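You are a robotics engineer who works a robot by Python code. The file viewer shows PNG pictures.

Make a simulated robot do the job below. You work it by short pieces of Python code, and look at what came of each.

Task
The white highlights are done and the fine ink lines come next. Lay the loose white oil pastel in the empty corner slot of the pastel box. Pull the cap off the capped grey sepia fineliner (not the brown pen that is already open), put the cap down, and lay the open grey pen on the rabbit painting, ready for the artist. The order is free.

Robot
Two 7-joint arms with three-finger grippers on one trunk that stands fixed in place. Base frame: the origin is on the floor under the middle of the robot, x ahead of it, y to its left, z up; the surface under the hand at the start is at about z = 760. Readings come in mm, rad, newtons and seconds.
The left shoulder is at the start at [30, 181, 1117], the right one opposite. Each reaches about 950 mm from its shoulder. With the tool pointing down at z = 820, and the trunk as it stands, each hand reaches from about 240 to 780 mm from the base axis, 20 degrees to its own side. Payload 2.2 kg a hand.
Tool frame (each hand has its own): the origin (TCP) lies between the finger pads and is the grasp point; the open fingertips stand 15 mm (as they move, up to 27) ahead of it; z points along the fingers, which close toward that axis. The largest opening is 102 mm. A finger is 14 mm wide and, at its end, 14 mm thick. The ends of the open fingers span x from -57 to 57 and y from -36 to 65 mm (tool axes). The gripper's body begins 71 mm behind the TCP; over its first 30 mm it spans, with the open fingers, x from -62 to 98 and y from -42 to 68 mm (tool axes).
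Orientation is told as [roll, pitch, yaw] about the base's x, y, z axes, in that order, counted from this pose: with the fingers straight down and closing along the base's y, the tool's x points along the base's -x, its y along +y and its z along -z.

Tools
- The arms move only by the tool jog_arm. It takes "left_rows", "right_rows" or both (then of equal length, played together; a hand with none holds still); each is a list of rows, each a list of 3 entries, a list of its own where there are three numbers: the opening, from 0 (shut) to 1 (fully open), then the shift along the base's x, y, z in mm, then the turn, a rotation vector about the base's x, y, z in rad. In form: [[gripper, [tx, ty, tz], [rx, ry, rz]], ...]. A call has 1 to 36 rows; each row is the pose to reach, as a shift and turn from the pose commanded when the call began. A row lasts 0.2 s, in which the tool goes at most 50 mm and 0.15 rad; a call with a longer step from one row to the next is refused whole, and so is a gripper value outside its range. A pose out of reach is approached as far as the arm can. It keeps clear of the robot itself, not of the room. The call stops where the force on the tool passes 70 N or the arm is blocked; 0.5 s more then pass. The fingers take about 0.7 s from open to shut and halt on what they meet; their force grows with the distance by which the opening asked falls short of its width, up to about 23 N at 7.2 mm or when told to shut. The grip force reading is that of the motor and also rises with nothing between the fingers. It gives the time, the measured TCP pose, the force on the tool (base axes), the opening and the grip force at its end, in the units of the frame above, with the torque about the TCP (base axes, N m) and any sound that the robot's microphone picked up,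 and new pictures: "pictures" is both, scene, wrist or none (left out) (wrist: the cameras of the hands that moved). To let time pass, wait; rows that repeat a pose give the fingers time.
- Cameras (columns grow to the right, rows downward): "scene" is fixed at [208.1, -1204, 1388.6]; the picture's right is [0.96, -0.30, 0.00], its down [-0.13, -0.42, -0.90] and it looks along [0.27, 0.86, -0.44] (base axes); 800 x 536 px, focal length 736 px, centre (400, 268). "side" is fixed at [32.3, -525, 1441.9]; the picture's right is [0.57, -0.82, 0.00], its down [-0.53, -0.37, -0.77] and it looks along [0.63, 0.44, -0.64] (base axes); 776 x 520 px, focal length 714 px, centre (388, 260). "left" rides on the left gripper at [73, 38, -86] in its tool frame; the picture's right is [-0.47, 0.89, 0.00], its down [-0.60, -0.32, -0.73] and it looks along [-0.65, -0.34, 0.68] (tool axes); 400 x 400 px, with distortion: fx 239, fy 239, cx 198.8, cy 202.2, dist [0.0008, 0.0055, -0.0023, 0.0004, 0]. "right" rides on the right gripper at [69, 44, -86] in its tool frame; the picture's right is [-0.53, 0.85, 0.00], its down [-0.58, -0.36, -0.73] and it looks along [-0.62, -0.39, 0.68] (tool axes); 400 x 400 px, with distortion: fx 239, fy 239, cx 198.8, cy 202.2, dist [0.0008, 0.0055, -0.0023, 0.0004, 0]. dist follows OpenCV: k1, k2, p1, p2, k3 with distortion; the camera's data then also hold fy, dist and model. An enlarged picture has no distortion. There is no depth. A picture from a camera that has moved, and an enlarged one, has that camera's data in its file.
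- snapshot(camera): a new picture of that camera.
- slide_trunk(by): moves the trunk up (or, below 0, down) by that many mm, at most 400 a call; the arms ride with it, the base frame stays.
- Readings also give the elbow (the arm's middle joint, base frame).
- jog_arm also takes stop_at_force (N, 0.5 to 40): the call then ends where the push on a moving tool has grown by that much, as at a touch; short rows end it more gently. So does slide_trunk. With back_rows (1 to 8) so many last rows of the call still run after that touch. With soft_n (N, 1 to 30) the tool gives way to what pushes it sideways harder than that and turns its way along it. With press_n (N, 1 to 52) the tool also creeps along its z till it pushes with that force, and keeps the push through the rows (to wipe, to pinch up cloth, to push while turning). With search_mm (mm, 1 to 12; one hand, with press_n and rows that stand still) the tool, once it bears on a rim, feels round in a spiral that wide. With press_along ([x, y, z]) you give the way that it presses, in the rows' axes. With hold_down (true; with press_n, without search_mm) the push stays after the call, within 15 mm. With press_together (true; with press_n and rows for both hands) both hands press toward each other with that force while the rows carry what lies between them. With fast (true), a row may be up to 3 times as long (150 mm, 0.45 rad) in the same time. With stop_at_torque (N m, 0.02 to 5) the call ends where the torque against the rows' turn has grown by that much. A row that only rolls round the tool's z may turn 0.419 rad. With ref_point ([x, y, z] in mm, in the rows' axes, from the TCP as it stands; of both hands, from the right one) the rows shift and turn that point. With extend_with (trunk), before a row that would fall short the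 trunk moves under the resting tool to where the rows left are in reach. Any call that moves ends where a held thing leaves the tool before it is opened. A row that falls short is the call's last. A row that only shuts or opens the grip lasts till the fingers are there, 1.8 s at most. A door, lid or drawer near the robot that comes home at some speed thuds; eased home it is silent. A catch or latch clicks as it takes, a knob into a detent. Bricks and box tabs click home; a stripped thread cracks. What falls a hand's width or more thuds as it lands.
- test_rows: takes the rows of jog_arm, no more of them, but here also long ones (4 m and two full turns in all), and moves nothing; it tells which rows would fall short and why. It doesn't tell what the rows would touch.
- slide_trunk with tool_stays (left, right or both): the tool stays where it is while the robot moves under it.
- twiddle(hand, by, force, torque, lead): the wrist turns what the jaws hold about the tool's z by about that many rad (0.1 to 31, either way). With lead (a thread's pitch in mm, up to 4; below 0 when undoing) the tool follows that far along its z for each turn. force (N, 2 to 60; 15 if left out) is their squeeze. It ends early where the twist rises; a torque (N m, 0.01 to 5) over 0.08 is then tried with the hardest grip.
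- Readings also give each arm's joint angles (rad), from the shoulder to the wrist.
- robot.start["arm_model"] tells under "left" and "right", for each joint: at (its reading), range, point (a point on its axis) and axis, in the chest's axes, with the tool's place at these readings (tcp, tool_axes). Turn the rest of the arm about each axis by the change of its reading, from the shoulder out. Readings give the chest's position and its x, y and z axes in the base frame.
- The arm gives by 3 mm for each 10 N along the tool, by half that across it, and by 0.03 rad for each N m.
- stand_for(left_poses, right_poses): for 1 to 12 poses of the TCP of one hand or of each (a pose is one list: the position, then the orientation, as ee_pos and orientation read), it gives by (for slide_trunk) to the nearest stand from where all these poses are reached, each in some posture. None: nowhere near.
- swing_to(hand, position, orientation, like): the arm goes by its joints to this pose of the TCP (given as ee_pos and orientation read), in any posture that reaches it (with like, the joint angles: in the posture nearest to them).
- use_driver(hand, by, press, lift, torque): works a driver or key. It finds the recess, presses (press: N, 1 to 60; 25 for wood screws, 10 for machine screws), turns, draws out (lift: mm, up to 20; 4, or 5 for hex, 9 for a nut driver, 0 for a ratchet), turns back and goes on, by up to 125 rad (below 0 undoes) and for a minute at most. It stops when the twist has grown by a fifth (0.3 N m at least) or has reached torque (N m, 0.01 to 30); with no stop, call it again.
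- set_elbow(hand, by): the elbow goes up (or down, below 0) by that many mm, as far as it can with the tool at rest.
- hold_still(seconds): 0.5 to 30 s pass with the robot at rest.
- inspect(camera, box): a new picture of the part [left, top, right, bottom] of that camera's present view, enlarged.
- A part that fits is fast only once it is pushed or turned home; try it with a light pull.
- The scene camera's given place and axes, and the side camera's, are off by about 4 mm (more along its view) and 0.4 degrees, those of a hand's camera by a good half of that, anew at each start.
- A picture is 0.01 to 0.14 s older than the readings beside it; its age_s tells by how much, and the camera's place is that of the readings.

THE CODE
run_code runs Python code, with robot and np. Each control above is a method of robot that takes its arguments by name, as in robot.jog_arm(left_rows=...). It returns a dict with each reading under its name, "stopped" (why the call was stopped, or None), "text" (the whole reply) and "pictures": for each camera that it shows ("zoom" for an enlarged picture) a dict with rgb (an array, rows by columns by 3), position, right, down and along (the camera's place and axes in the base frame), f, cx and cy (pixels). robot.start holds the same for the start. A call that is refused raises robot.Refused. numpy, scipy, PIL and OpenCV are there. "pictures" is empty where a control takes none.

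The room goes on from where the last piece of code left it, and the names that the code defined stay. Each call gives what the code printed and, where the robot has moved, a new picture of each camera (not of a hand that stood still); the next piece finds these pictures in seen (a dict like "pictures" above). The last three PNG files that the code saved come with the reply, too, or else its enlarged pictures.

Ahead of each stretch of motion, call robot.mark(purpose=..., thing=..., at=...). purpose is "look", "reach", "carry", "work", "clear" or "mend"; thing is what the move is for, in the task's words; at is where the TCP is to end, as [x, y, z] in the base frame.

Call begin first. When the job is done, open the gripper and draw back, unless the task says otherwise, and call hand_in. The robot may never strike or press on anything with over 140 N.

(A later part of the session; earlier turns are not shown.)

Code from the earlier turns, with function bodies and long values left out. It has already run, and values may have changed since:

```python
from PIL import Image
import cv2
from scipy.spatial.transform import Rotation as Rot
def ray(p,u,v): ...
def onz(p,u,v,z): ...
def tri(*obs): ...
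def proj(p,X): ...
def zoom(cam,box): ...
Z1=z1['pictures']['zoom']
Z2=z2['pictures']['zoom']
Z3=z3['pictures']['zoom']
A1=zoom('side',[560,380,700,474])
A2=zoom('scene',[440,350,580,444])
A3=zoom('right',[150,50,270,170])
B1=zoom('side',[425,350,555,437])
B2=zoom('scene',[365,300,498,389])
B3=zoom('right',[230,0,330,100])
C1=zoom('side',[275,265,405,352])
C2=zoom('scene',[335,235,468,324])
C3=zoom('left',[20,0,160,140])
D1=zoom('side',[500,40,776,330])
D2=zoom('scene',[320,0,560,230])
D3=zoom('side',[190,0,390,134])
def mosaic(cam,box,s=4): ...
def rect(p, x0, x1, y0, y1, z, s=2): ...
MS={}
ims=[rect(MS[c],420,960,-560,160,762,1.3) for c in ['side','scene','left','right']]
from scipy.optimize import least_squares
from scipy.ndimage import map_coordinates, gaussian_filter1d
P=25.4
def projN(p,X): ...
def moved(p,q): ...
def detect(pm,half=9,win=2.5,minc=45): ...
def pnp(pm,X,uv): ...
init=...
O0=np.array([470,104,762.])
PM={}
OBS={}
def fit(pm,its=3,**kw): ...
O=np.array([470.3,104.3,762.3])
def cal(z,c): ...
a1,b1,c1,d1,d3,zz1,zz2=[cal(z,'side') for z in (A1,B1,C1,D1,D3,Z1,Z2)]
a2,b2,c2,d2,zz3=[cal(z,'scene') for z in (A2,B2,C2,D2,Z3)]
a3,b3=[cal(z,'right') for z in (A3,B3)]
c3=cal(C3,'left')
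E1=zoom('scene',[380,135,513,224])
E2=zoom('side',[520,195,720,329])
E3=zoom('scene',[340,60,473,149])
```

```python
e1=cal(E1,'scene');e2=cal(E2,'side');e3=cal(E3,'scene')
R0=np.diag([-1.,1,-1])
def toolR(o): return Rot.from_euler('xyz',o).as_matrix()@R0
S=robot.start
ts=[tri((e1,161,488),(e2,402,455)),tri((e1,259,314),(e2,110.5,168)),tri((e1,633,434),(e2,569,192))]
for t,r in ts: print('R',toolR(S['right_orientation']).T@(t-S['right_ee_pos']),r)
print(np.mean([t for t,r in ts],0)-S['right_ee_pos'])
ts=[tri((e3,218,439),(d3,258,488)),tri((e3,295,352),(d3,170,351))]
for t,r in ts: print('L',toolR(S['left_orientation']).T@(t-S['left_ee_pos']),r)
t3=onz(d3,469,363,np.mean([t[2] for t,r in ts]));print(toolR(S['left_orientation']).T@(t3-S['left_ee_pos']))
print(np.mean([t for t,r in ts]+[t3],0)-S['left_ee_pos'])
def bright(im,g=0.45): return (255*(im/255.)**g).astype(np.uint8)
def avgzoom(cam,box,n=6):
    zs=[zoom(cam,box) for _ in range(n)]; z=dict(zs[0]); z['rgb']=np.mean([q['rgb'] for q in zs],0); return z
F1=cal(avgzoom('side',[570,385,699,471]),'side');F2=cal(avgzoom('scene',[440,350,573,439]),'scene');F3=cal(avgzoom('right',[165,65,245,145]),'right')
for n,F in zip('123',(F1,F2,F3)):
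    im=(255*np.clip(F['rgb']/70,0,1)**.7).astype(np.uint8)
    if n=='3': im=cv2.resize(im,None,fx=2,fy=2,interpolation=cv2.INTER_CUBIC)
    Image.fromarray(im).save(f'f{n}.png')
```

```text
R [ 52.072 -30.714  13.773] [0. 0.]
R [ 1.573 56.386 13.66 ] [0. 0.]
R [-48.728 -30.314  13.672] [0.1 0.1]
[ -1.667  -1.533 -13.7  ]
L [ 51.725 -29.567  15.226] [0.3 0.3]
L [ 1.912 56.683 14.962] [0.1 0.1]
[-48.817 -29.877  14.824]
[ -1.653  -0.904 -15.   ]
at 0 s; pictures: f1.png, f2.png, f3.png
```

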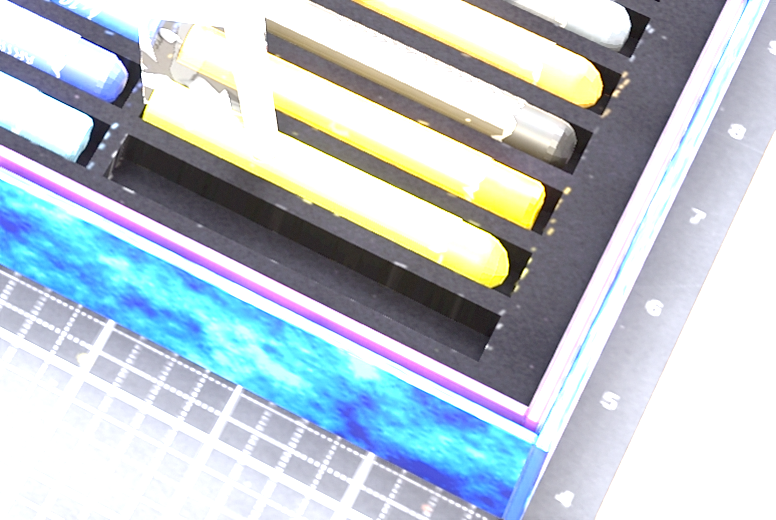

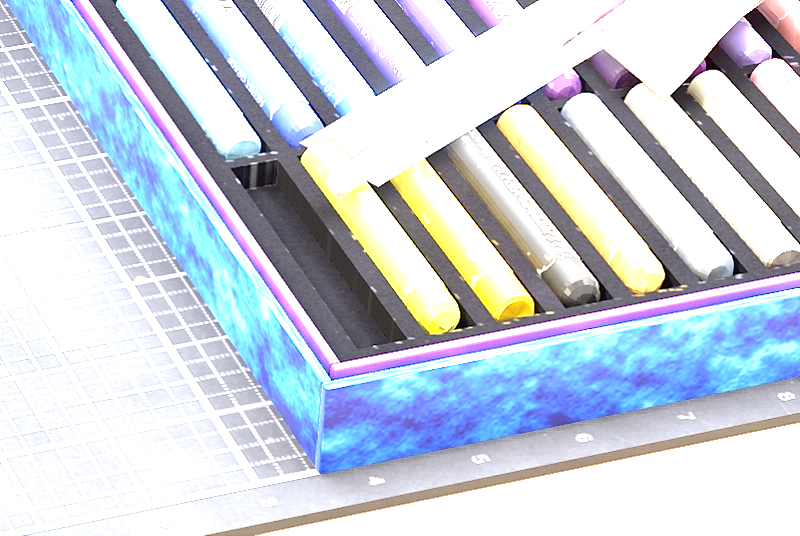

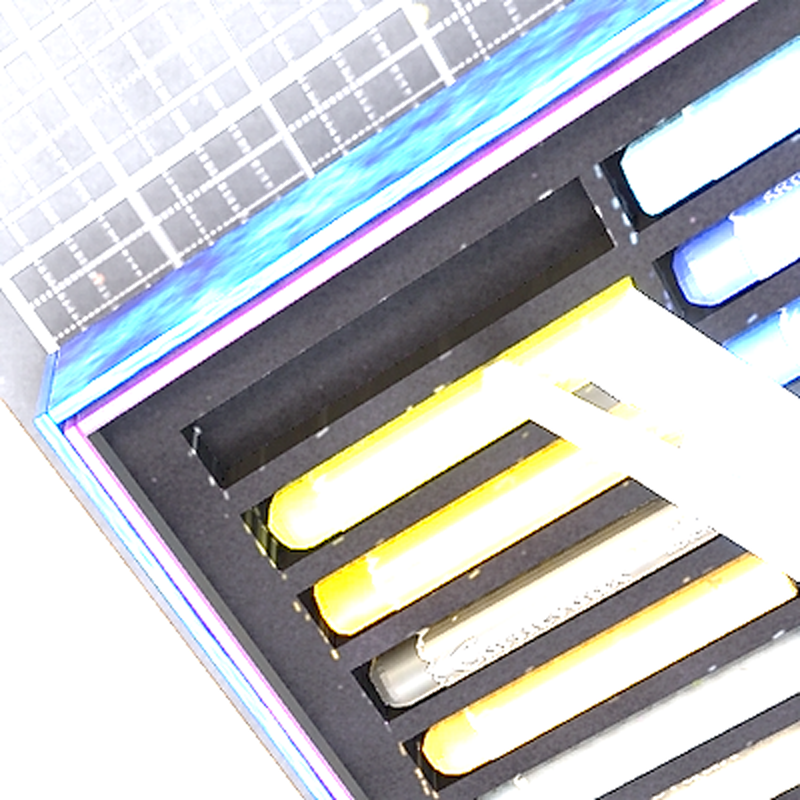

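```python
print('slot near +y',tri((F1,108,177),(F2,230,168),(F3,581/2,177/2)))
print('slot far +y',tri((F1,128,134),(F2,277,160),(F3,616/2,243/2)))
print('slot near -y',tri((F1,479,361),(F3,178/2,429/2)))
print('slot far -y',tri((F1,501,315),(F3,221/2,489/2)))
print('slot floor far +y',tri((F1,126,160),(F2,277,184)))
for z in (779,780):
    print(z,[onz(F1,*q,z) for q in [(108,177),(128,134),(479,361),(501,315)]],[onz(F3,q[0]/2,q[1]/2,z) for q in [(581,177),(616,243),(178,429),(221,489)]])
print('wall inner',onz(F1,528,407,787.3),onz(F1,0,145,787.3),onz(F3,90/2,430/2,787.3))
def cyl(obs,a0,b0,r0):
    # obs: list of (pic,u,v) silhouette points
    a0=np.array(a0,float);b0=np.array(b0,float);d=(b0-a0)/np.linalg.norm(b0-a0)
    n1=np.cross(d,[0,0,1]);n1/=np.linalg.norm(n1);n2=np.cross(n1,d)
    def f(q):
        a=a0+q[0]*n1+q[1]*n2;b=b0+q[2]*n1+q[3]*n2;out=[]
        for p,u,v in obs:
            o,w=ray(p,u,v);n=np.cross(w,b-a);n/=np.linalg.norm(n);out.append(abs((o-a)@n)-q[4])
        return out
    r=least_squares(f,[0,0,0,0,r0]);q=r.x
    return a0+q[0]*n1+q[1]*n2,b0+q[2]*n1+q[3]*n2,2*q[4],np.abs(r.fun).max()
print('pastel',cyl([(b1,290,238),(b1,484,379),(b1,262,287),(b1,456,429),(b2,321,262),(b2,352,378),(b2,364,258),(b2,395,366)],[526.7,-339.2,767.4],[536.3,-280.4,768],5.5))
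print('barrel',cyl([(c1,205,408),(c1,238,441),(c1,448,150),(c1,483,180),(c2,172,283),(c2,178,319),(c2,462,229),(c2,468,262),(c3,71,38),(c3,91,23),(c3,246,251),(c3,264,239)],[493.2,-72.1,767.2],[593.2,-68.6,771.1],5.5))
print('cap',cyl([(c1,455,141),(c1,490,175),(c1,527,66),(c1,562,95),(c2,475,224),(c2,478,260),(c2,568,207),(c2,570,241)],[593.2,-68.6,771.1],[627.8,-67.3,772.7],6))
print('painting corners',[onz(zz2,*q,766) for q in [(155,238),(467,49),(705,195),(394,411)]])
print('rabbit',onz(zz2,420,230,766))
# gripper body size
for nm,(u0,u1,v) in dict(body=(320,487,270),ring=(342,472,160),wrist=(333,493,5),tab=(404,503,240)).items():
    dist=(np.array(S['right_ee_pos'])+[0,0,120]-d2['position'])@d2['along']; print(nm,(u1-u0)*dist/d2['f'])
G1=zoom('side',[560,0,776,230]);G2=zoom('scene',[330,0,530,134]);G3=zoom('side',[180,220,380,354])
```

```text
slot near +y (array([ 576.5, -417.3,  780.9]), array([0.9, 0.4, 0.7]))
slot far +y (array([ 588.4, -417. ,  780.7]), array([0.3, 0. , 0.2]))
slot near -y (array([ 576.2, -490. ,  781.1]), array([0.2, 0.2]))
slot far -y (array([ 588.2, -489.9,  781.2]), array([0.1, 0.1]))
slot floor far +y (array([ 588. , -418.3,  774.5]), array([0.3, 0.3]))
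779 [array([ 578.154, -417.903,  779.   ]), array([ 589.925, -416.967,  779.   ]), array([ 578.057, -490.005,  779.   ]), array([ 590.226, -489.836,  779.   ])] [array([ 577.523, -416.898,  779.   ]), array([ 588.93 , -416.965,  779.   ]), array([ 576.842, -490.542,  779.   ]), array([ 589.009, -490.463,  779.   ])]
780 [array([ 577.329, -418.065,  780.   ]), array([ 589.083, -417.13 ,  780.   ]), array([ 577.232, -490.058,  780.   ]), array([ 589.383, -489.889,  780.   ])] [array([ 577.157, -416.78 ,  780.   ]), array([ 588.534, -416.847,  780.   ]), array([ 576.478, -490.228,  780.   ]), array([ 588.613, -490.15 ,  780.   ])]
wall inner [ 566.704 -500.99   787.3  ] [ 566.609 -399.541  787.3  ] [ 566.454 -499.803  787.3  ]
pastel (array([ 526.582, -339.186,  767.952]), array([ 537.618, -280.606,  767.106]), np.float64(11.12359302720293), np.float64(0.060562995185090784))
barrel (array([493.217, -73.146, 767.695]), array([593.201, -68.351, 770.86 ]), np.float64(10.398120243463339), np.float64(0.4037199907698863))
cap (array([593.188, -68.908, 771.609]), array([627.791, -66.86 , 772.53 ]), np.float64(10.851430874764679), np.float64(0.22519360127259702))
painting corners [array([609.686, -11.331, 766.   ]), array([805.545, -48.406, 766.   ]), array([ 774.644, -195.993,  766.   ]), array([ 582.254, -157.626,  766.   ])]
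rabbit [ 681.153 -104.139  766.   ]
body 82.76711406931638
ring 64.42948999407861
wrist 79.29783383886598
tab 49.065534687798326
at 0 s; pictures: 082_zoom.png, 083_zoom.png, 084_zoom.png
```

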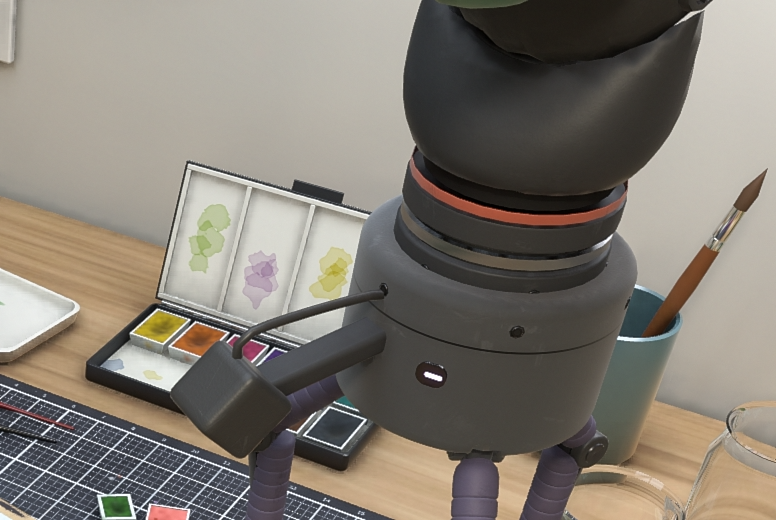

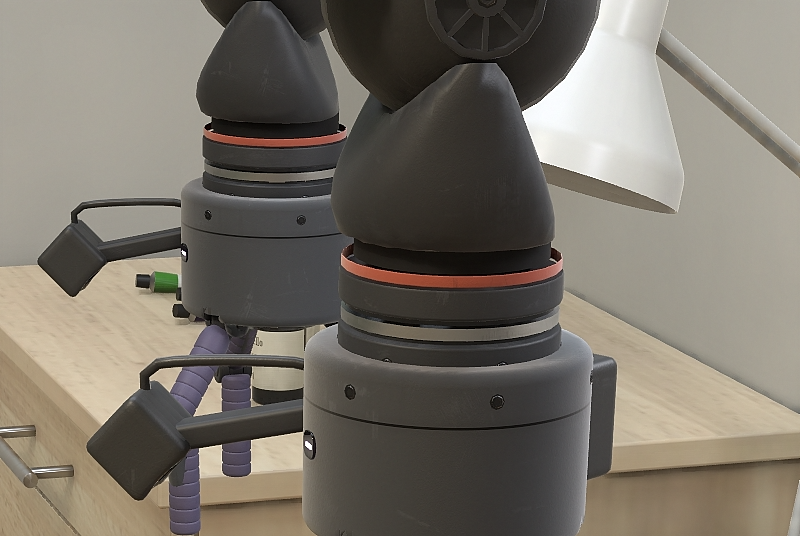

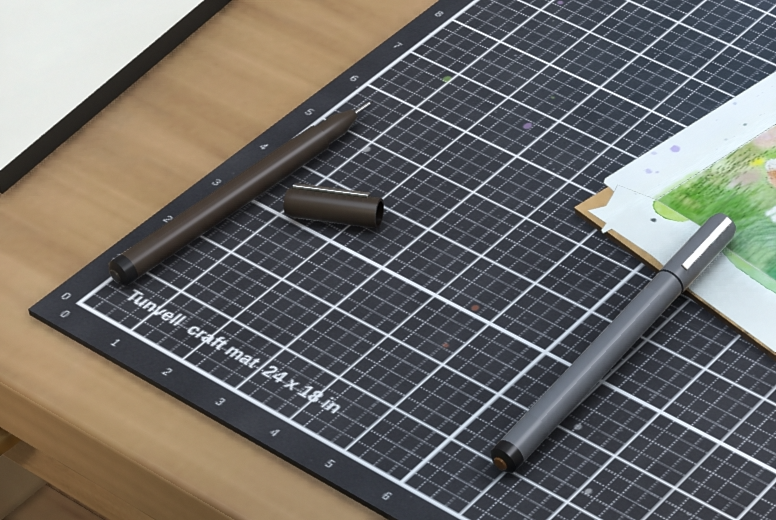

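```python
dO=np.array([471.9,105.4,762.0])-O; O=O+dO
def Rz(d): return Rot.from_euler('z',d,degrees=True)
def Rx(d): return Rot.from_euler('x',d,degrees=True)
def Ry(d): return Rot.from_euler('y',d,degrees=True)
def TR(r): return r.as_matrix()@R0
cmd={h:dict(p=np.array(S[h+'_ee_pos'],float),r=Rot.identity(),g=1.0) for h in ('left','right')}
def bez(pts,t):
    pts=[np.array(p,float) for p in pts]
    while len(pts)>1: pts=[a*(1-t)+b*t for a,b in zip(pts[:-1],pts[1:])]
    return pts[0]
def ss(t,a=0,b=1):
    t=np.clip((t-a)/(b-a),0,1); return t*t*(3-2*t)
def plan(h,p,r=None,g=None,via=(),n=10,rw=(0,1),gw=(0,.8),frm=None):
    c=frm or cmd[h]; r=c['r'] if r is None else r; g=c['g'] if g is None else g
    rv=(r*c['r'].inv()).as_rotvec(); rows=[]
    for k in range(1,n+1):
        t=k/n
        rows.append([float(c['g']+(g-c['g'])*ss(t,*gw)),(bez([c['p'],*via,p],ss(t))-c['p']).tolist(),(rv*ss(t,*rw)).tolist()])
    return rows
def steps(rows):
    a=np.array([[0,0,0]]+[r[1] for r in rows]);b=np.array([[0,0,0]]+[r[2] for r in rows])
    return np.linalg.norm(np.diff(a,axis=0),axis=1).max().round(1),np.linalg.norm(np.diff(b,axis=0),axis=1).max().round(3)
last=S
def go(left=None,right=None,**kw):
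    global last
    a={}
    if left: a['left_rows']=left
    if right: a['right_rows']=right
    res=robot.jog_arm(**a,**kw); last={**last,**res}
    for h,rows in (('left',left),('right',right)):
        if rows:
            c=cmd[h]
            if res['stopped']:
                c['p']=np.array(res[h+'_ee_pos'],float);c['r']=Rot.from_euler('xyz',res[h+'_orientation'])
            else:
                c['p']=c['p']+rows[-1][1];c['r']=Rot.from_rotvec(rows[-1][2])*c['r']
            c['g']=rows[-1][0]
    print(res['text']); print('cmd',{h:(cmd[h]['p'],cmd[h]['r'].as_euler('xyz'),cmd[h]['g']) for h in cmd})
    return res
def pose(p,r): return list(map(float,p))+r.as_euler('xyz').tolist()
rows=plan('right',[529.0,-310,822],Rz(-100.6),0.30,via=[[529,-310,960]],n=19,rw=(0,.95))
print(steps(rows)); print(robot.test_rows(right_rows=rows)['text'])
u=np.array([0,-1,1])/2**.5;w=np.array([0,1,1])/2**.5
Gp=np.array([560,-70,860.])
print(robot.stand_for(left_poses=[pose([543,-74,791],Rz(2.7)),pose(Gp+22*w,Rx(-45)*Rz(-90)),pose([680,-100,793],Rz(-20))],right_poses=[pose([529,-310,790],Rz(-100.6)),pose([580,-455,815],Rz(-90)),pose(Gp+85*u,Rx(45)*Rz(-30)),pose(Gp+135*u,Rx(45)*Rz(-30)),pose([530,-210,795],Rz(-30))])['text'])
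```

```text
(np.float64(21.3), np.float64(0.145))
every row is in reach
by: None
at 0 s; pictures: scene, side
```

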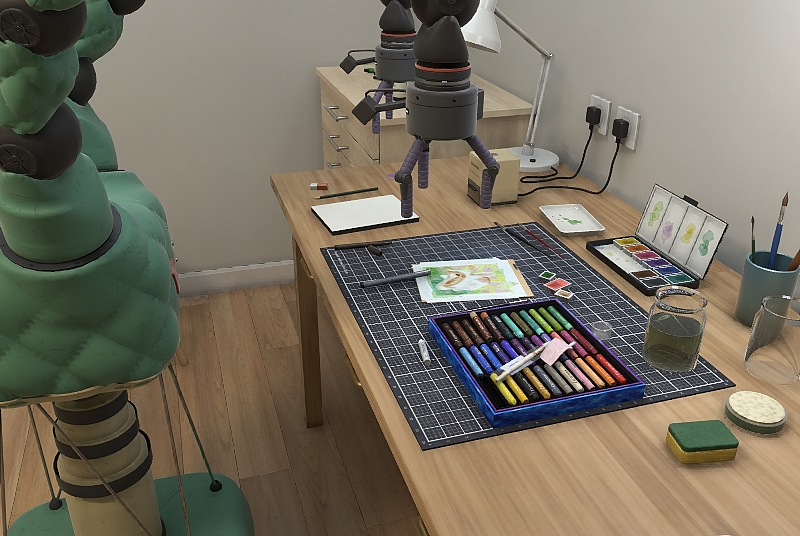

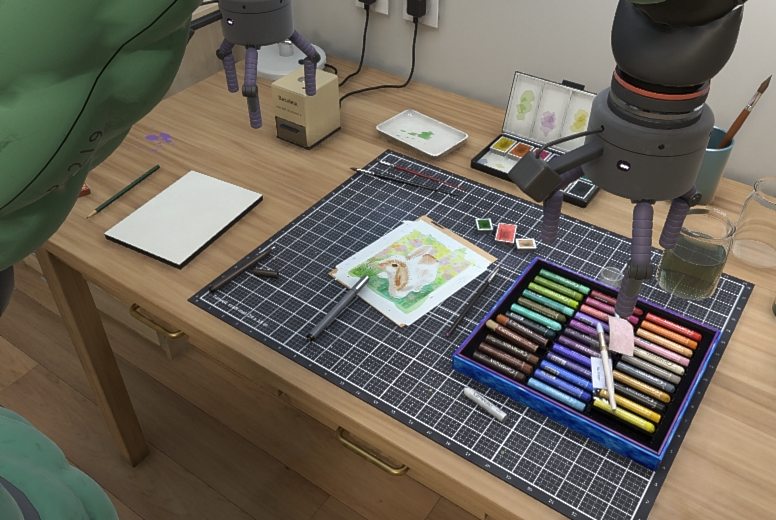

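```python
Ls=[([543,-74,791],Rz(2.7)),(Gp+22*w,Rx(-45)*Rz(-90)),([680,-100,793],Rz(-20))]
Rs=[([529,-310,790],Rz(-100.6)),([580,-455,815],Rz(-90)),(Gp+85*u,Rx(45)*Rz(-30)),(Gp+135*u,Rx(45)*Rz(-30)),([530,-210,795],Rz(-30))]
def torows(h,L,g=.2): return [[g,(np.array(p)-cmd[h]['p']).tolist(),(r*cmd[h]['r'].inv()).as_rotvec().tolist()] for p,r in L]
for q in Ls: print('L',robot.stand_for(left_poses=[pose(*q)])['text'])
for q in Rs: print('R',robot.stand_for(right_poses=[pose(*q)])['text'])
print(robot.test_rows(left_rows=torows('left',Ls))['text'])
print(robot.test_rows(right_rows=torows('right',Rs))['text'])
```

```text
L by: 0.0
L by: 0.0
L by: None
R by: 0.0
R by: 0.0
R by: 0.0
R by: 0.0
R by: 0.0
every row is in reach
every row is in reach
at 0 s; pictures: scene, side
```

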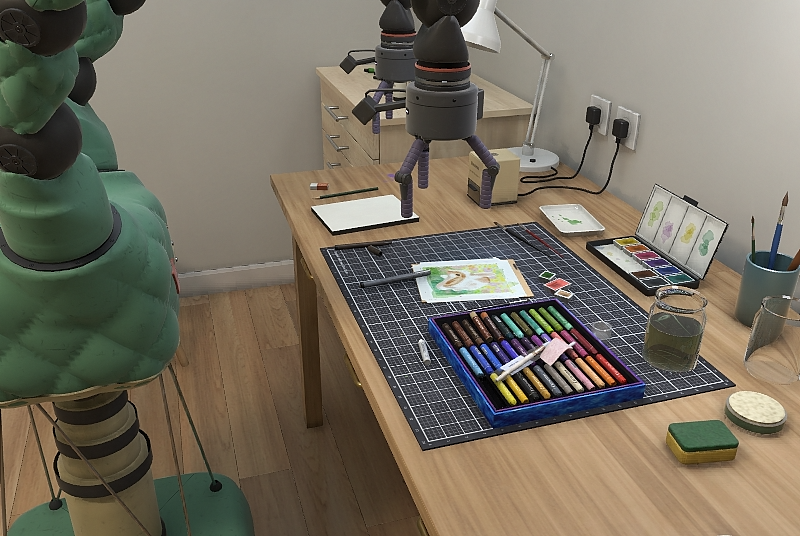

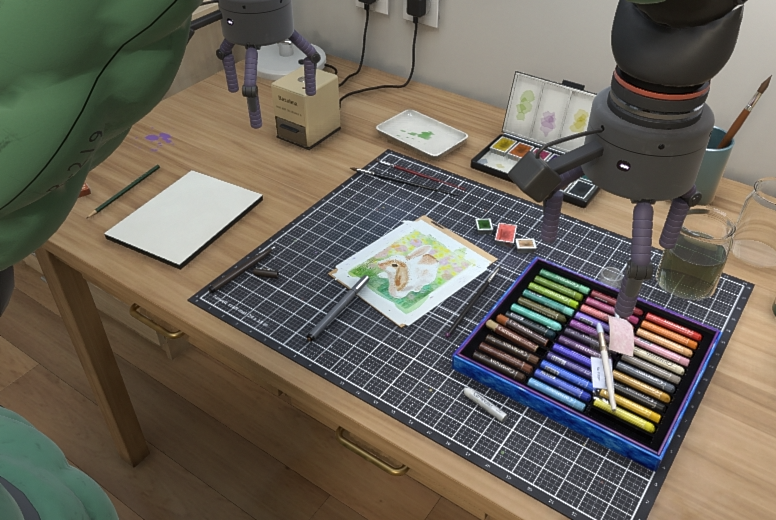

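```python
robot.mark(purpose='reach',thing='loose white oil pastel',at=[529,-310,790])
res=go(right=rows)
H1=cal(zoom('side',[425,330,555,417]),'side');H2=cal(zoom('scene',[360,285,493,374]),'scene');H3=zoom('right',[0,0,400,400])
```

```text
time_s: 4.3
left_ee_pos: [607.0, 66.6, 1029.2]
left_orientation: [0.001, 0.003, -0.001]
left_wrist_force: [0.1, 0.6, 0.2]
left_ft_torque: [-0.01, 0.03, 0.0]
left_width: 100.1
left_gripper_force: 0.0
left_joint angles: [-0.269, 0.682, 0.129, 1.318, -0.375, 1.136, 0.449]
left_elbow: [298.7, 197.7, 1373.8]
right_ee_pos: [528.0, -310.7, 824.0]
right_orientation: [0.002, 0.003, -1.76]
right_wrist_force: [-0.2, 0.3, -0.3]
right_ft_torque: [0.0, -0.02, 0.0]
right_width: 29.8
right_gripper_force: 0.0
right_joint angles: [0.279, 0.48, 0.546, 1.429, -0.56, 0.66, 1.922]
right_elbow: [288.4, -326.4, 1310.7]
right joints allow a turn about the tool's z of: [1.047, -4.887]
trunk travel left (down, up): [-201.0, 339.0]
chest position: [4.6, -1.0, 1114.9]
chest axes: [[1.0, 0.0, -0.0036], [0.0, 1.0, 0.0009], [0.0036, -0.0009, 1.0]]
cmd {'left': (array([ 607.4,   66.5, 1029.4]), array([0., 0., 0.]), 1.0), 'right': (array([ 529., -310.,  822.]), array([ 0.   ,  0.   , -1.756]), 0.30000000000000004)}
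at 4 s; pictures: scene, right, side, 100_zoom.png, 101_zoom.png, 102_zoom.png
```

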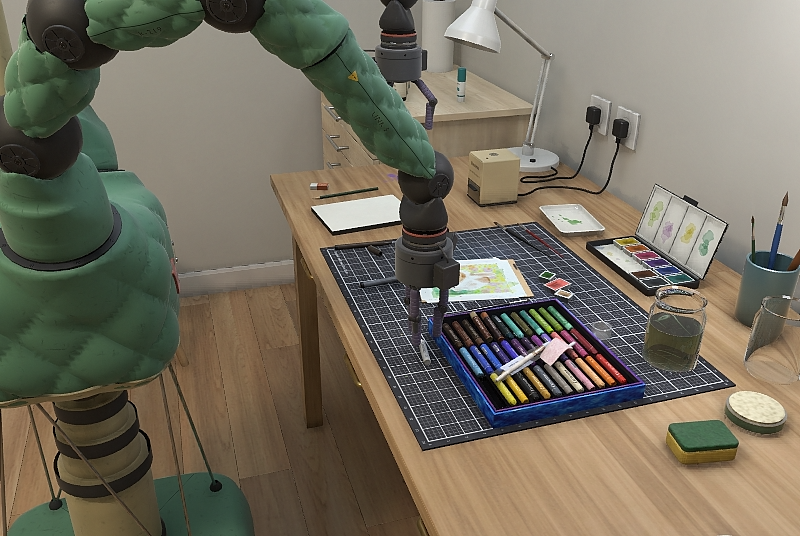

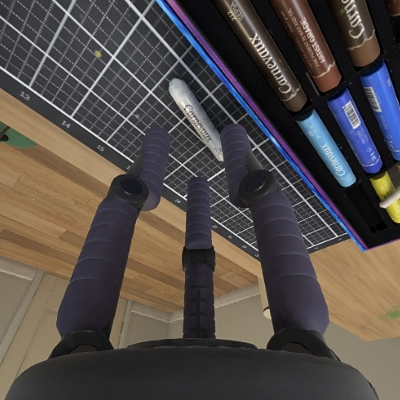

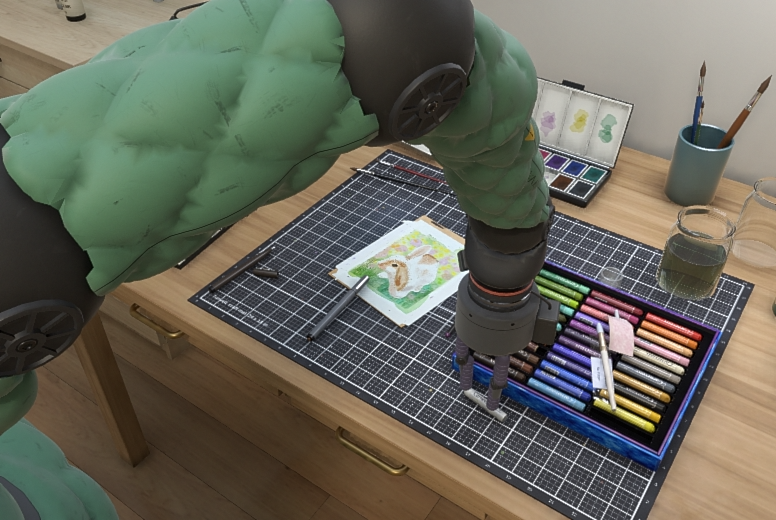

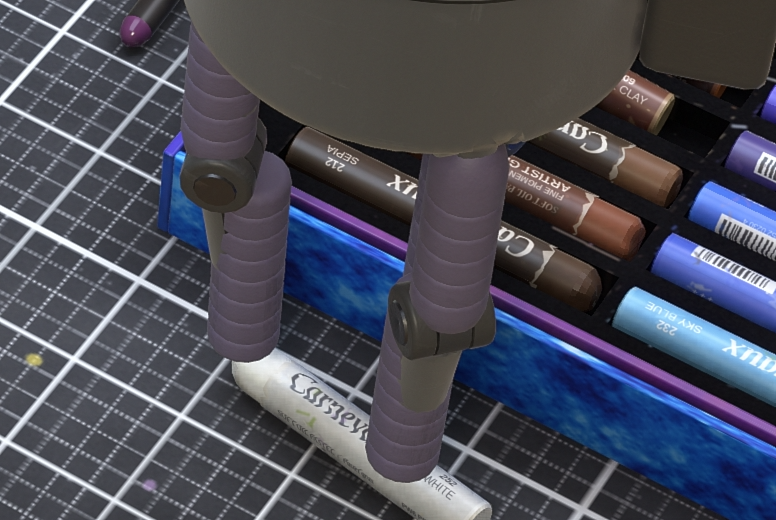

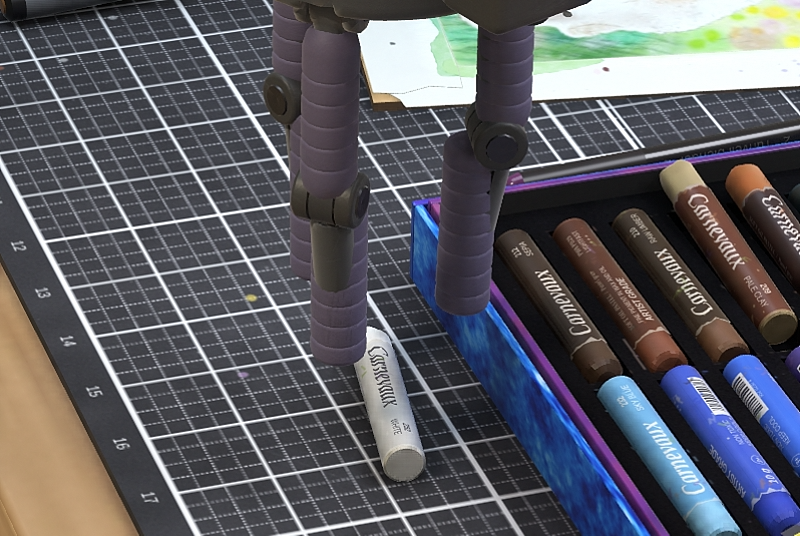

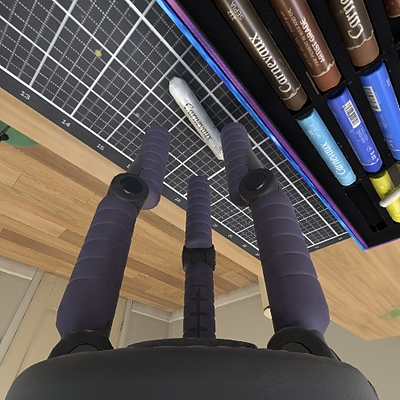

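```python
fa,ra=tri((H1,402,457),(H2,338,351));fb,rb=tri((H1,243,337),(H2,316,269));fc=onz(H2,462.5,302,(fa[2]+fb[2])/2)
print(fa,ra,fb,rb,fc); cen=(fa+fb+fc)/3; print(cen,cen-res['right_ee_pos'],[np.linalg.norm(f-cen) for f in (fa,fb,fc)])
def calw(z,**kw):
    pm=moved(z,np.r_[-O,0,0,0]); pm,X,uv,e=fit(pm,**kw); o=moved(pm,np.r_[O,0,0,0])
    print('n',len(X),'err',round(e,2),'true-minus-given',o['position']-z['position']); return o
h3=calw(H3,win=3.5,minc=30)
print(tri((H1,402,457),(H2,338,351),(h3,198,181)),tri((H1,243,337),(H2,316,269),(h3,158,135)),tri((H2,462.5,302),(h3,233.5,132)))
pa=np.array([526.6,-339.2,767.6])+dO;pb=np.array([537.6,-280.6,767.6])+dO
d=(pb-pa)/np.linalg.norm(pb-pa);n=np.array([d[1],-d[0],0])
print([( round((f-pa)@d,1),round((f-pa)@n,1)) for f in (fa,fb,fc,cen)])
```

```text
[ 513.8 -327.3  796.4] [0.2 0.2] [ 521.2 -288.2  796.4] [0.1 0.1] [ 551.648 -314.262  796.4  ]
[ 528.883 -309.921  796.4  ] [  0.883   0.779 -27.6  ] [np.float64(23.011417396492906), np.float64(23.03941112103791), np.float64(23.175624927920293)]
n 16 err 0.04 true-minus-given [ 0.127 -2.035 -0.338]
(array([ 514.3, -326.6,  795.6]), array([0.5, 0.5, 0.3])) (array([ 521.6, -287.7,  795.9]), array([0.3, 0.3, 0.2])) (array([ 552. , -313.6,  795.9]), array([0.1, 0.1]))
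[(np.float64(8.0), np.float64(-16.1)), (np.float64(47.8), np.float64(-16.1)), (np.float64(27.8), np.float64(18.6)), (np.float64(27.8), np.float64(-4.5))]
at 4 s; pictures: none, as the robot has not moved
```

```python
res=go(right=plan('right',cmd['right']['p']+[0.2,0,-32.6],n=7),stop_at_force=5)
H1=cal(zoom('side',[425,350,555,437]),'side');H2=cal(zoom('scene',[365,300,498,389]),'scene');H3=zoom('right',[120,80,280,240])
```

```text
time_s: 7.1
left_ee_pos: [607.0, 66.6, 1029.2]
left_orientation: [0.001, 0.003, -0.001]
left_wrist_force: [0.2, -0.4, 1.1]
left_ft_torque: [0.04, 0.02, 0.01]
left_width: 100.1
left_gripper_force: 0.1
left_joint angles: [-0.269, 0.682, 0.129, 1.318, -0.375, 1.136, 0.449]
left_elbow: [298.7, 197.7, 1373.8]
right_ee_pos: [527.2, -310.2, 791.1]
right_orientation: [0.0, 0.003, -1.758]
right_wrist_force: [-0.3, -0.3, 0.7]
right_ft_torque: [-0.01, -0.01, -0.02]
right_width: 29.8
right_gripper_force: 0.2
right_joint angles: [0.3, 0.534, 0.572, 1.396, -0.597, 0.616, 1.946]
right_elbow: [295.9, -331.8, 1285.4]
right joints allow a turn about the tool's z of: [1.047, -4.887]
trunk travel left (down, up): [-201.0, 339.0]
chest position: [4.6, -1.0, 1114.9]
chest axes: [[1.0, 0.0, -0.0036], [0.0, 1.0, 0.0009], [0.0036, -0.0009, 1.0]]
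cmd {'left': (array([ 607.4,   66.5, 1029.4]), array([0., 0., 0.]), 1.0), 'right': (array([ 529.2, -310. ,  789.4]), array([ 0.   ,  0.   , -1.756]), 0.30000000000000004)}
at 7 s; pictures: scene, right, side, 105_zoom.png, 106_zoom.png, 107_zoom.png
```

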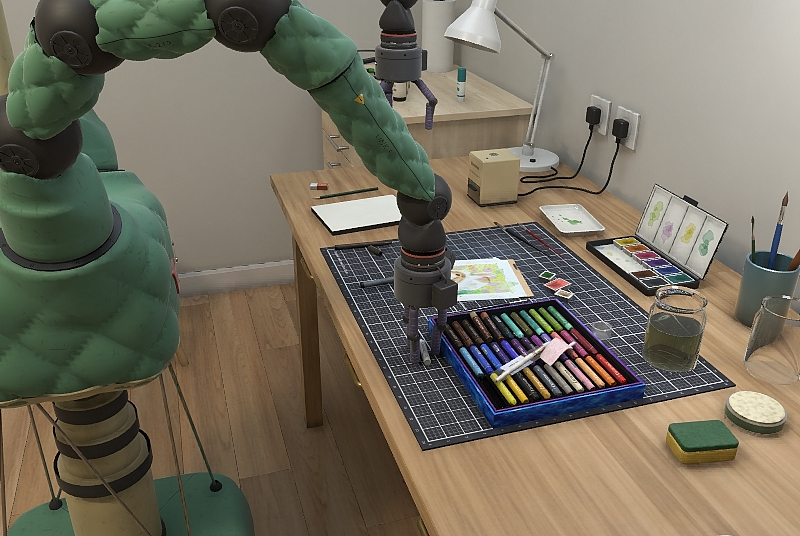

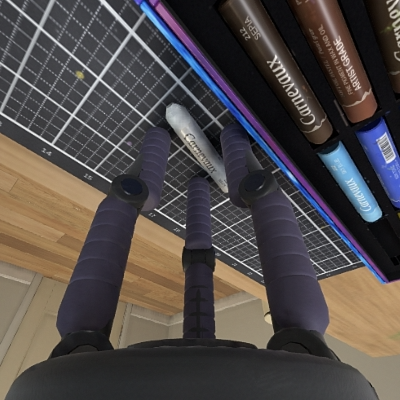

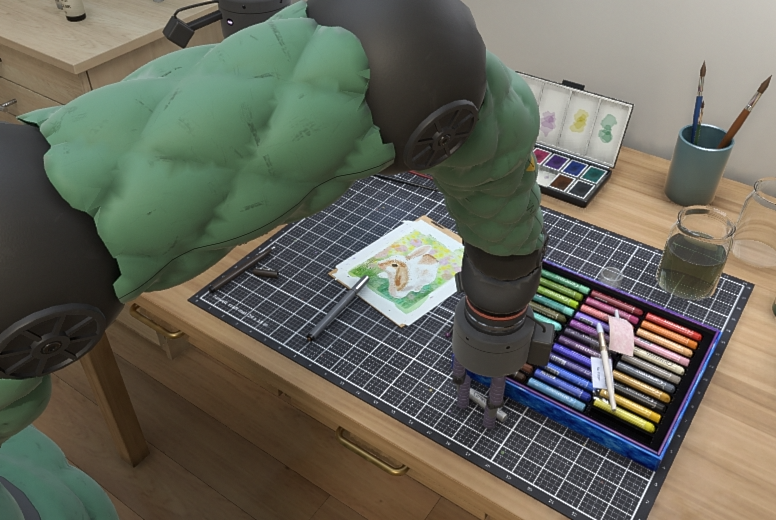

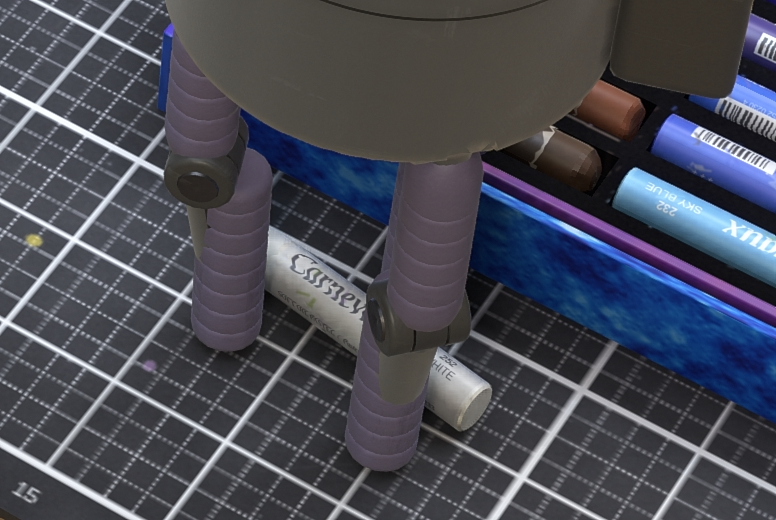

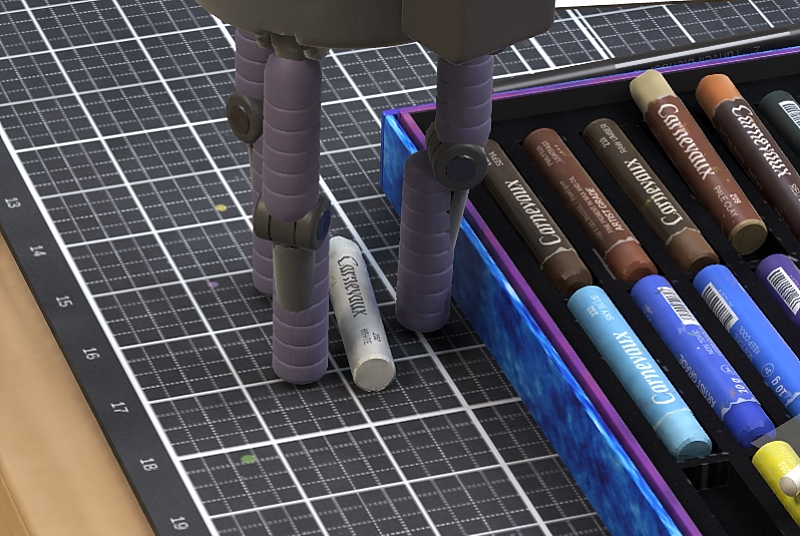

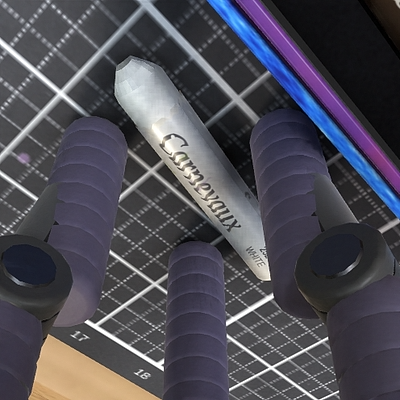

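```python
print(tri((H1,380.5,446),(H2,300,371)))
Z=[0,0,0]
res=go(right=[[0.21,Z,Z],[0.14,Z,Z]])
H1=cal(zoom('side',[425,350,555,437]),'side');H2=cal(zoom('scene',[365,300,498,389]),'scene');H3=zoom('right',[120,80,280,240])
```

```text
(array([ 512.6, -326.6,  763.6]), array([0.1, 0.1]))
time_s: 8.3
left_ee_pos: [607.1, 66.6, 1029.1]
left_orientation: [0.001, 0.003, -0.001]
left_wrist_force: [0.1, 0.2, -0.3]
left_mean force: [0.08, 0.12, 0.2]
left_ft_torque: [0.01, 0.03, 0.01]
left_width: 100.1
left_gripper_force: 0.1
left_joint angles: [-0.269, 0.682, 0.129, 1.318, -0.375, 1.136, 0.449]
left_elbow: [298.7, 197.7, 1373.8]
right_ee_pos: [527.5, -310.1, 791.6]
right_orientation: [-0.003, 0.005, -1.759]
right_wrist_force: [-0.4, 0.1, -0.9]
right_mean force: [-0.07, 0.1, -0.28]
right_ft_torque: [0.02, -0.01, 0.0]
right_width: 16.0
right_gripper_force: 11.3
right_joint angles: [0.3, 0.536, 0.569, 1.395, -0.59, 0.62, 1.939]
right_elbow: [295.9, -331.8, 1285.4]
right joints allow a turn about the tool's z of: [1.047, -4.887]
trunk travel left (down, up): [-201.0, 339.0]
chest position: [4.7, -1.0, 1114.9]
chest axes: [[1.0, 0.0, -0.0037], [0.0, 1.0, 0.0009], [0.0037, -0.0009, 1.0]]
cmd {'left': (array([ 607.4,   66.5, 1029.4]), array([0., 0., 0.]), 1.0), 'right': (array([ 529.2, -310. ,  789.4]), array([ 0.   ,  0.   , -1.756]), 0.14)}
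at 8 s; pictures: scene, right, side, 110_zoom.png, 111_zoom.png, 112_zoom.png
```

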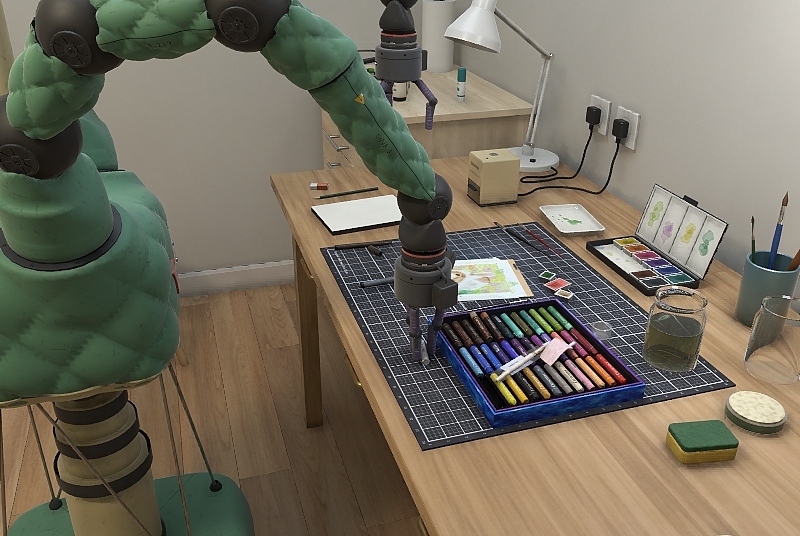

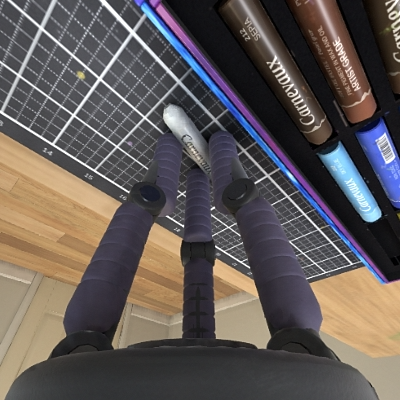

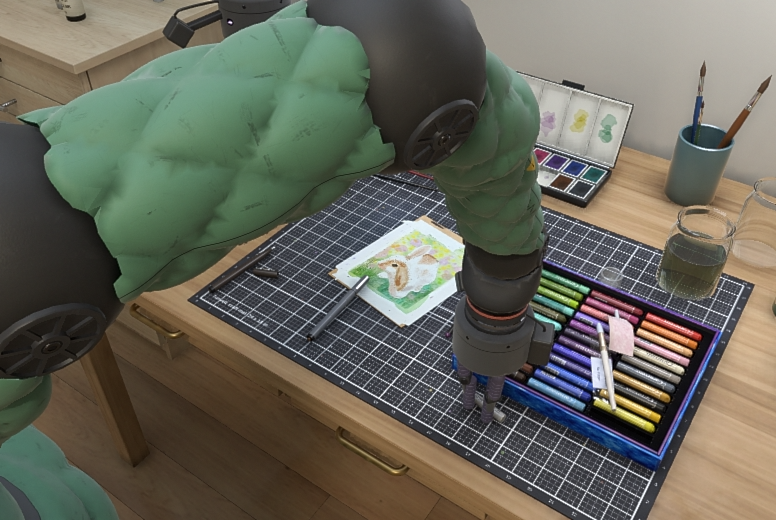

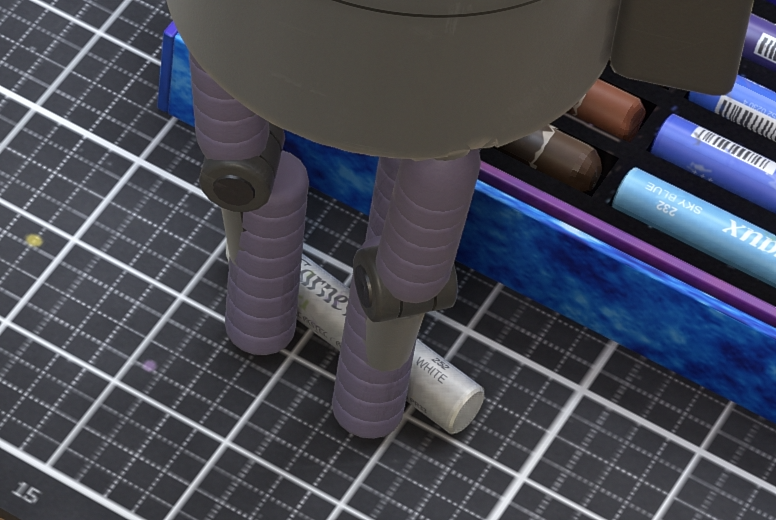

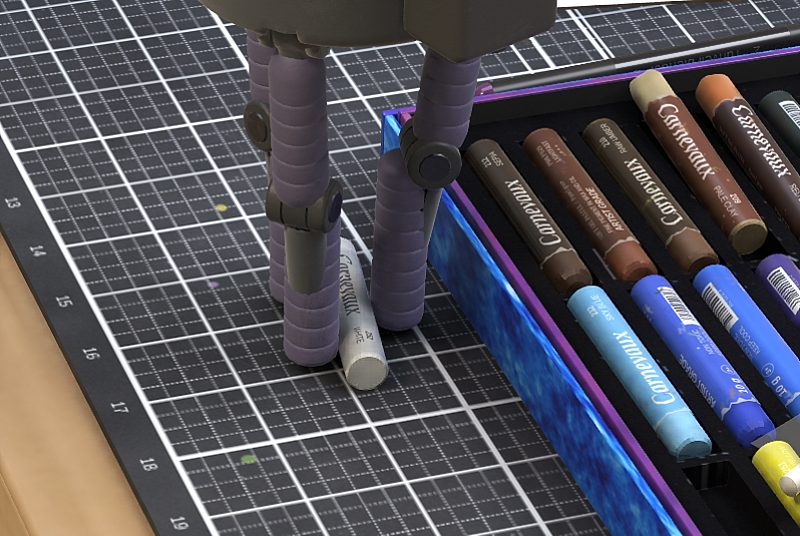

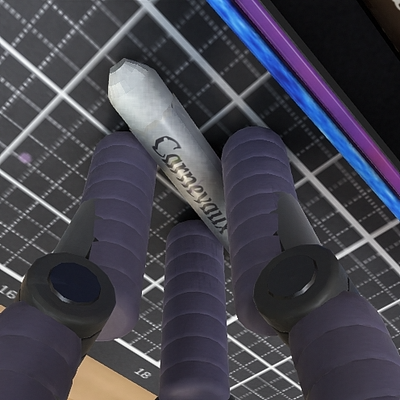

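```python
robot.mark(purpose='carry',thing='white oil pastel to the empty corner slot of the pastel box',at=[580,-455,816])
rows=plan('right',[580.8,-455.8,827],Rz(-90),via=[[529,-310,880],[581,-456,870]],n=12,rw=(.2,.9))
print(steps(rows))
res=go(right=rows)
H1=cal(zoom('side',[570,370,700,457]),'side');H2=cal(zoom('scene',[430,330,563,419]),'scene');H3=zoom('right',[100,60,300,260])
```

```text
(np.float64(28.8), np.float64(0.033))
time_s: 11.1
left_ee_pos: [607.1, 66.4, 1029.2]
left_orientation: [0.001, 0.003, -0.001]
left_wrist_force: [0.5, -0.3, 0.0]
left_ft_torque: [0.05, 0.0, 0.04]
left_width: 100.1
left_gripper_force: 0.0
left_joint angles: [-0.267, 0.681, 0.129, 1.318, -0.375, 1.134, 0.447]
left_elbow: [298.7, 197.7, 1373.8]
right_ee_pos: [579.4, -455.8, 829.4]
right_orientation: [0.002, 0.0, -1.573]
right_wrist_force: [-0.8, 0.5, 1.0]
right_ft_torque: [-0.01, -0.01, -0.04]
right_width: 16.0
right_gripper_force: 11.3
right_joint angles: [0.468, 0.703, 0.34, 1.121, -0.415, 0.853, 1.363]
right_elbow: [299.5, -380.6, 1263.8]
right joints allow a turn about the tool's z of: [1.571, -4.363]
trunk travel left (down, up): [-201.0, 339.0]
chest position: [4.8, -1.5, 1114.9]
chest axes: [[1.0, 0.0, -0.0038], [0.0, 1.0, 0.0013], [0.0038, -0.0013, 1.0]]
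cmd {'left': (array([ 607.4,   66.5, 1029.4]), array([0., 0., 0.]), 1.0), 'right': (array([ 580.8, -455.8,  827. ]), array([ 0.   ,  0.   , -1.571]), 0.14)}
at 11 s; pictures: scene, right, side, 115_zoom.png, 116_zoom.png, 117_zoom.png
```

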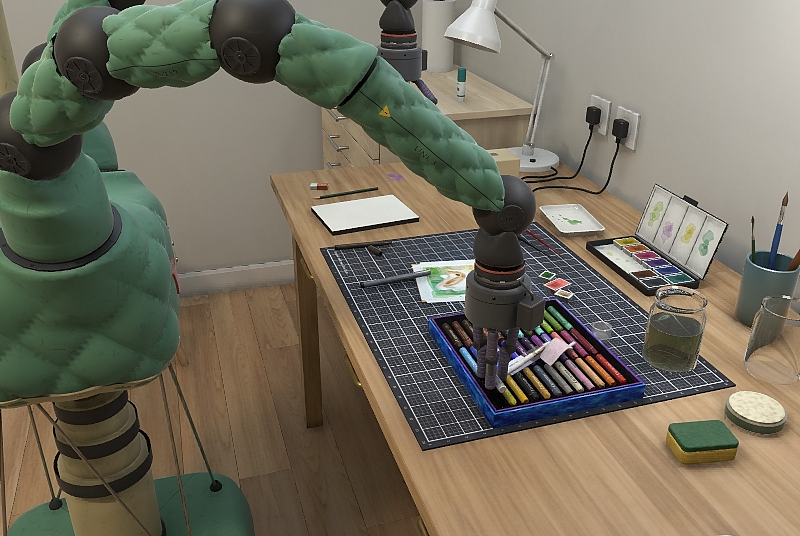

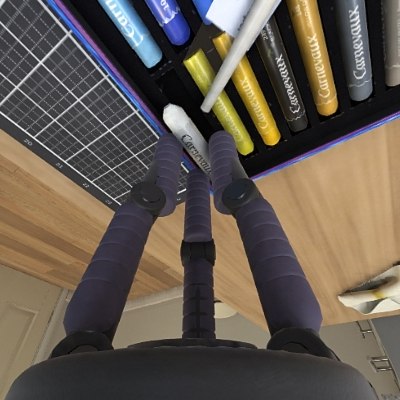

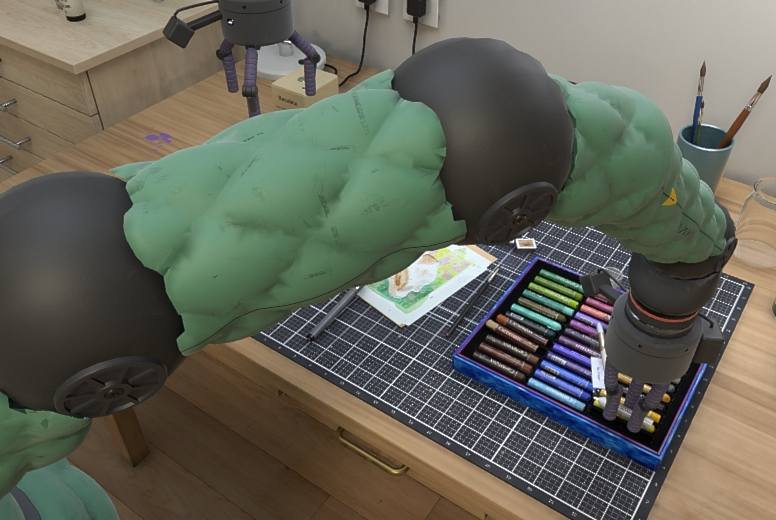

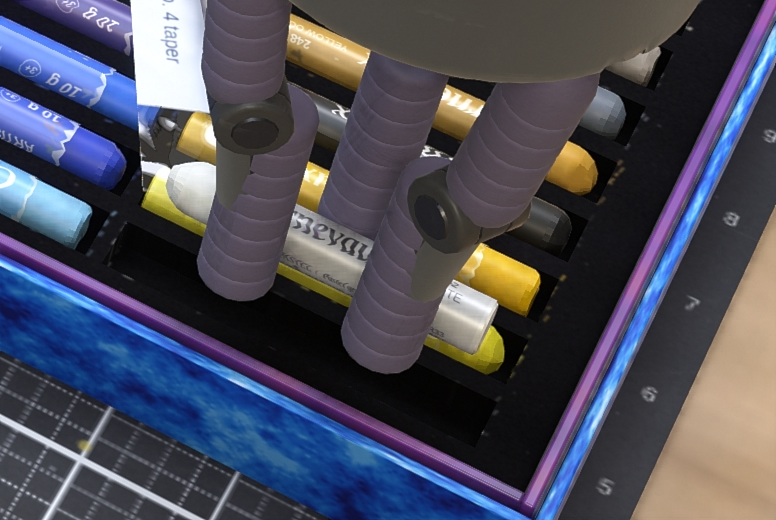

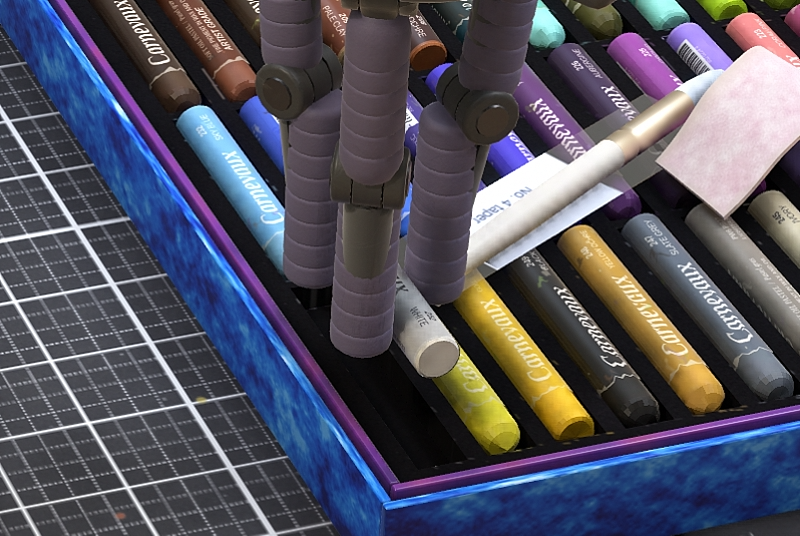

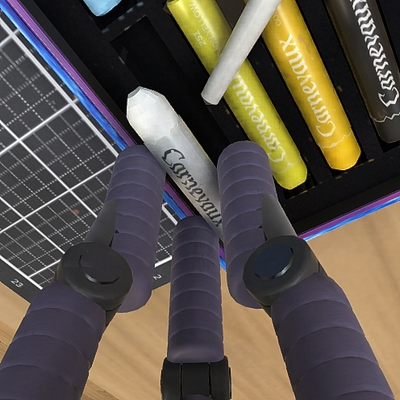

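```python
fa,ra=tri((H1,382,346),(H2,360.5,342));fb,rb=tri((H1,235,274),(H2,313,274));fc=onz(H2,434,290,(fa[2]+fb[2])/2)
print(fa,ra,fb,rb,fc,(fa+fb+fc)/3)
e,r=tri((H1,487,328),(H2,439,358));print('flat end',e,r,'tip',onz(H1,167,176,e[2]))
print('slot x',582.35+dO[0],'y',-417+dO[1],-490+dO[1],'brush end',np.array([592.7,-441.2,789])+dO)
```

```text
[ 571.2 -468.8  802.8] [0. 0.] [ 571.7 -440.8  802.4] [0.1 0.1] [ 595.617 -454.891  802.6  ] [ 579.506 -454.83   802.6  ]
flat end [ 583.6 -483.2  805.8] [0.1 0.1] tip [ 582.993 -422.198  805.8  ]
slot x 583.95 y -415.9 -488.9 brush end [ 594.3 -440.1  788.7]
at 11 s; pictures: none, as the robot has not moved
```

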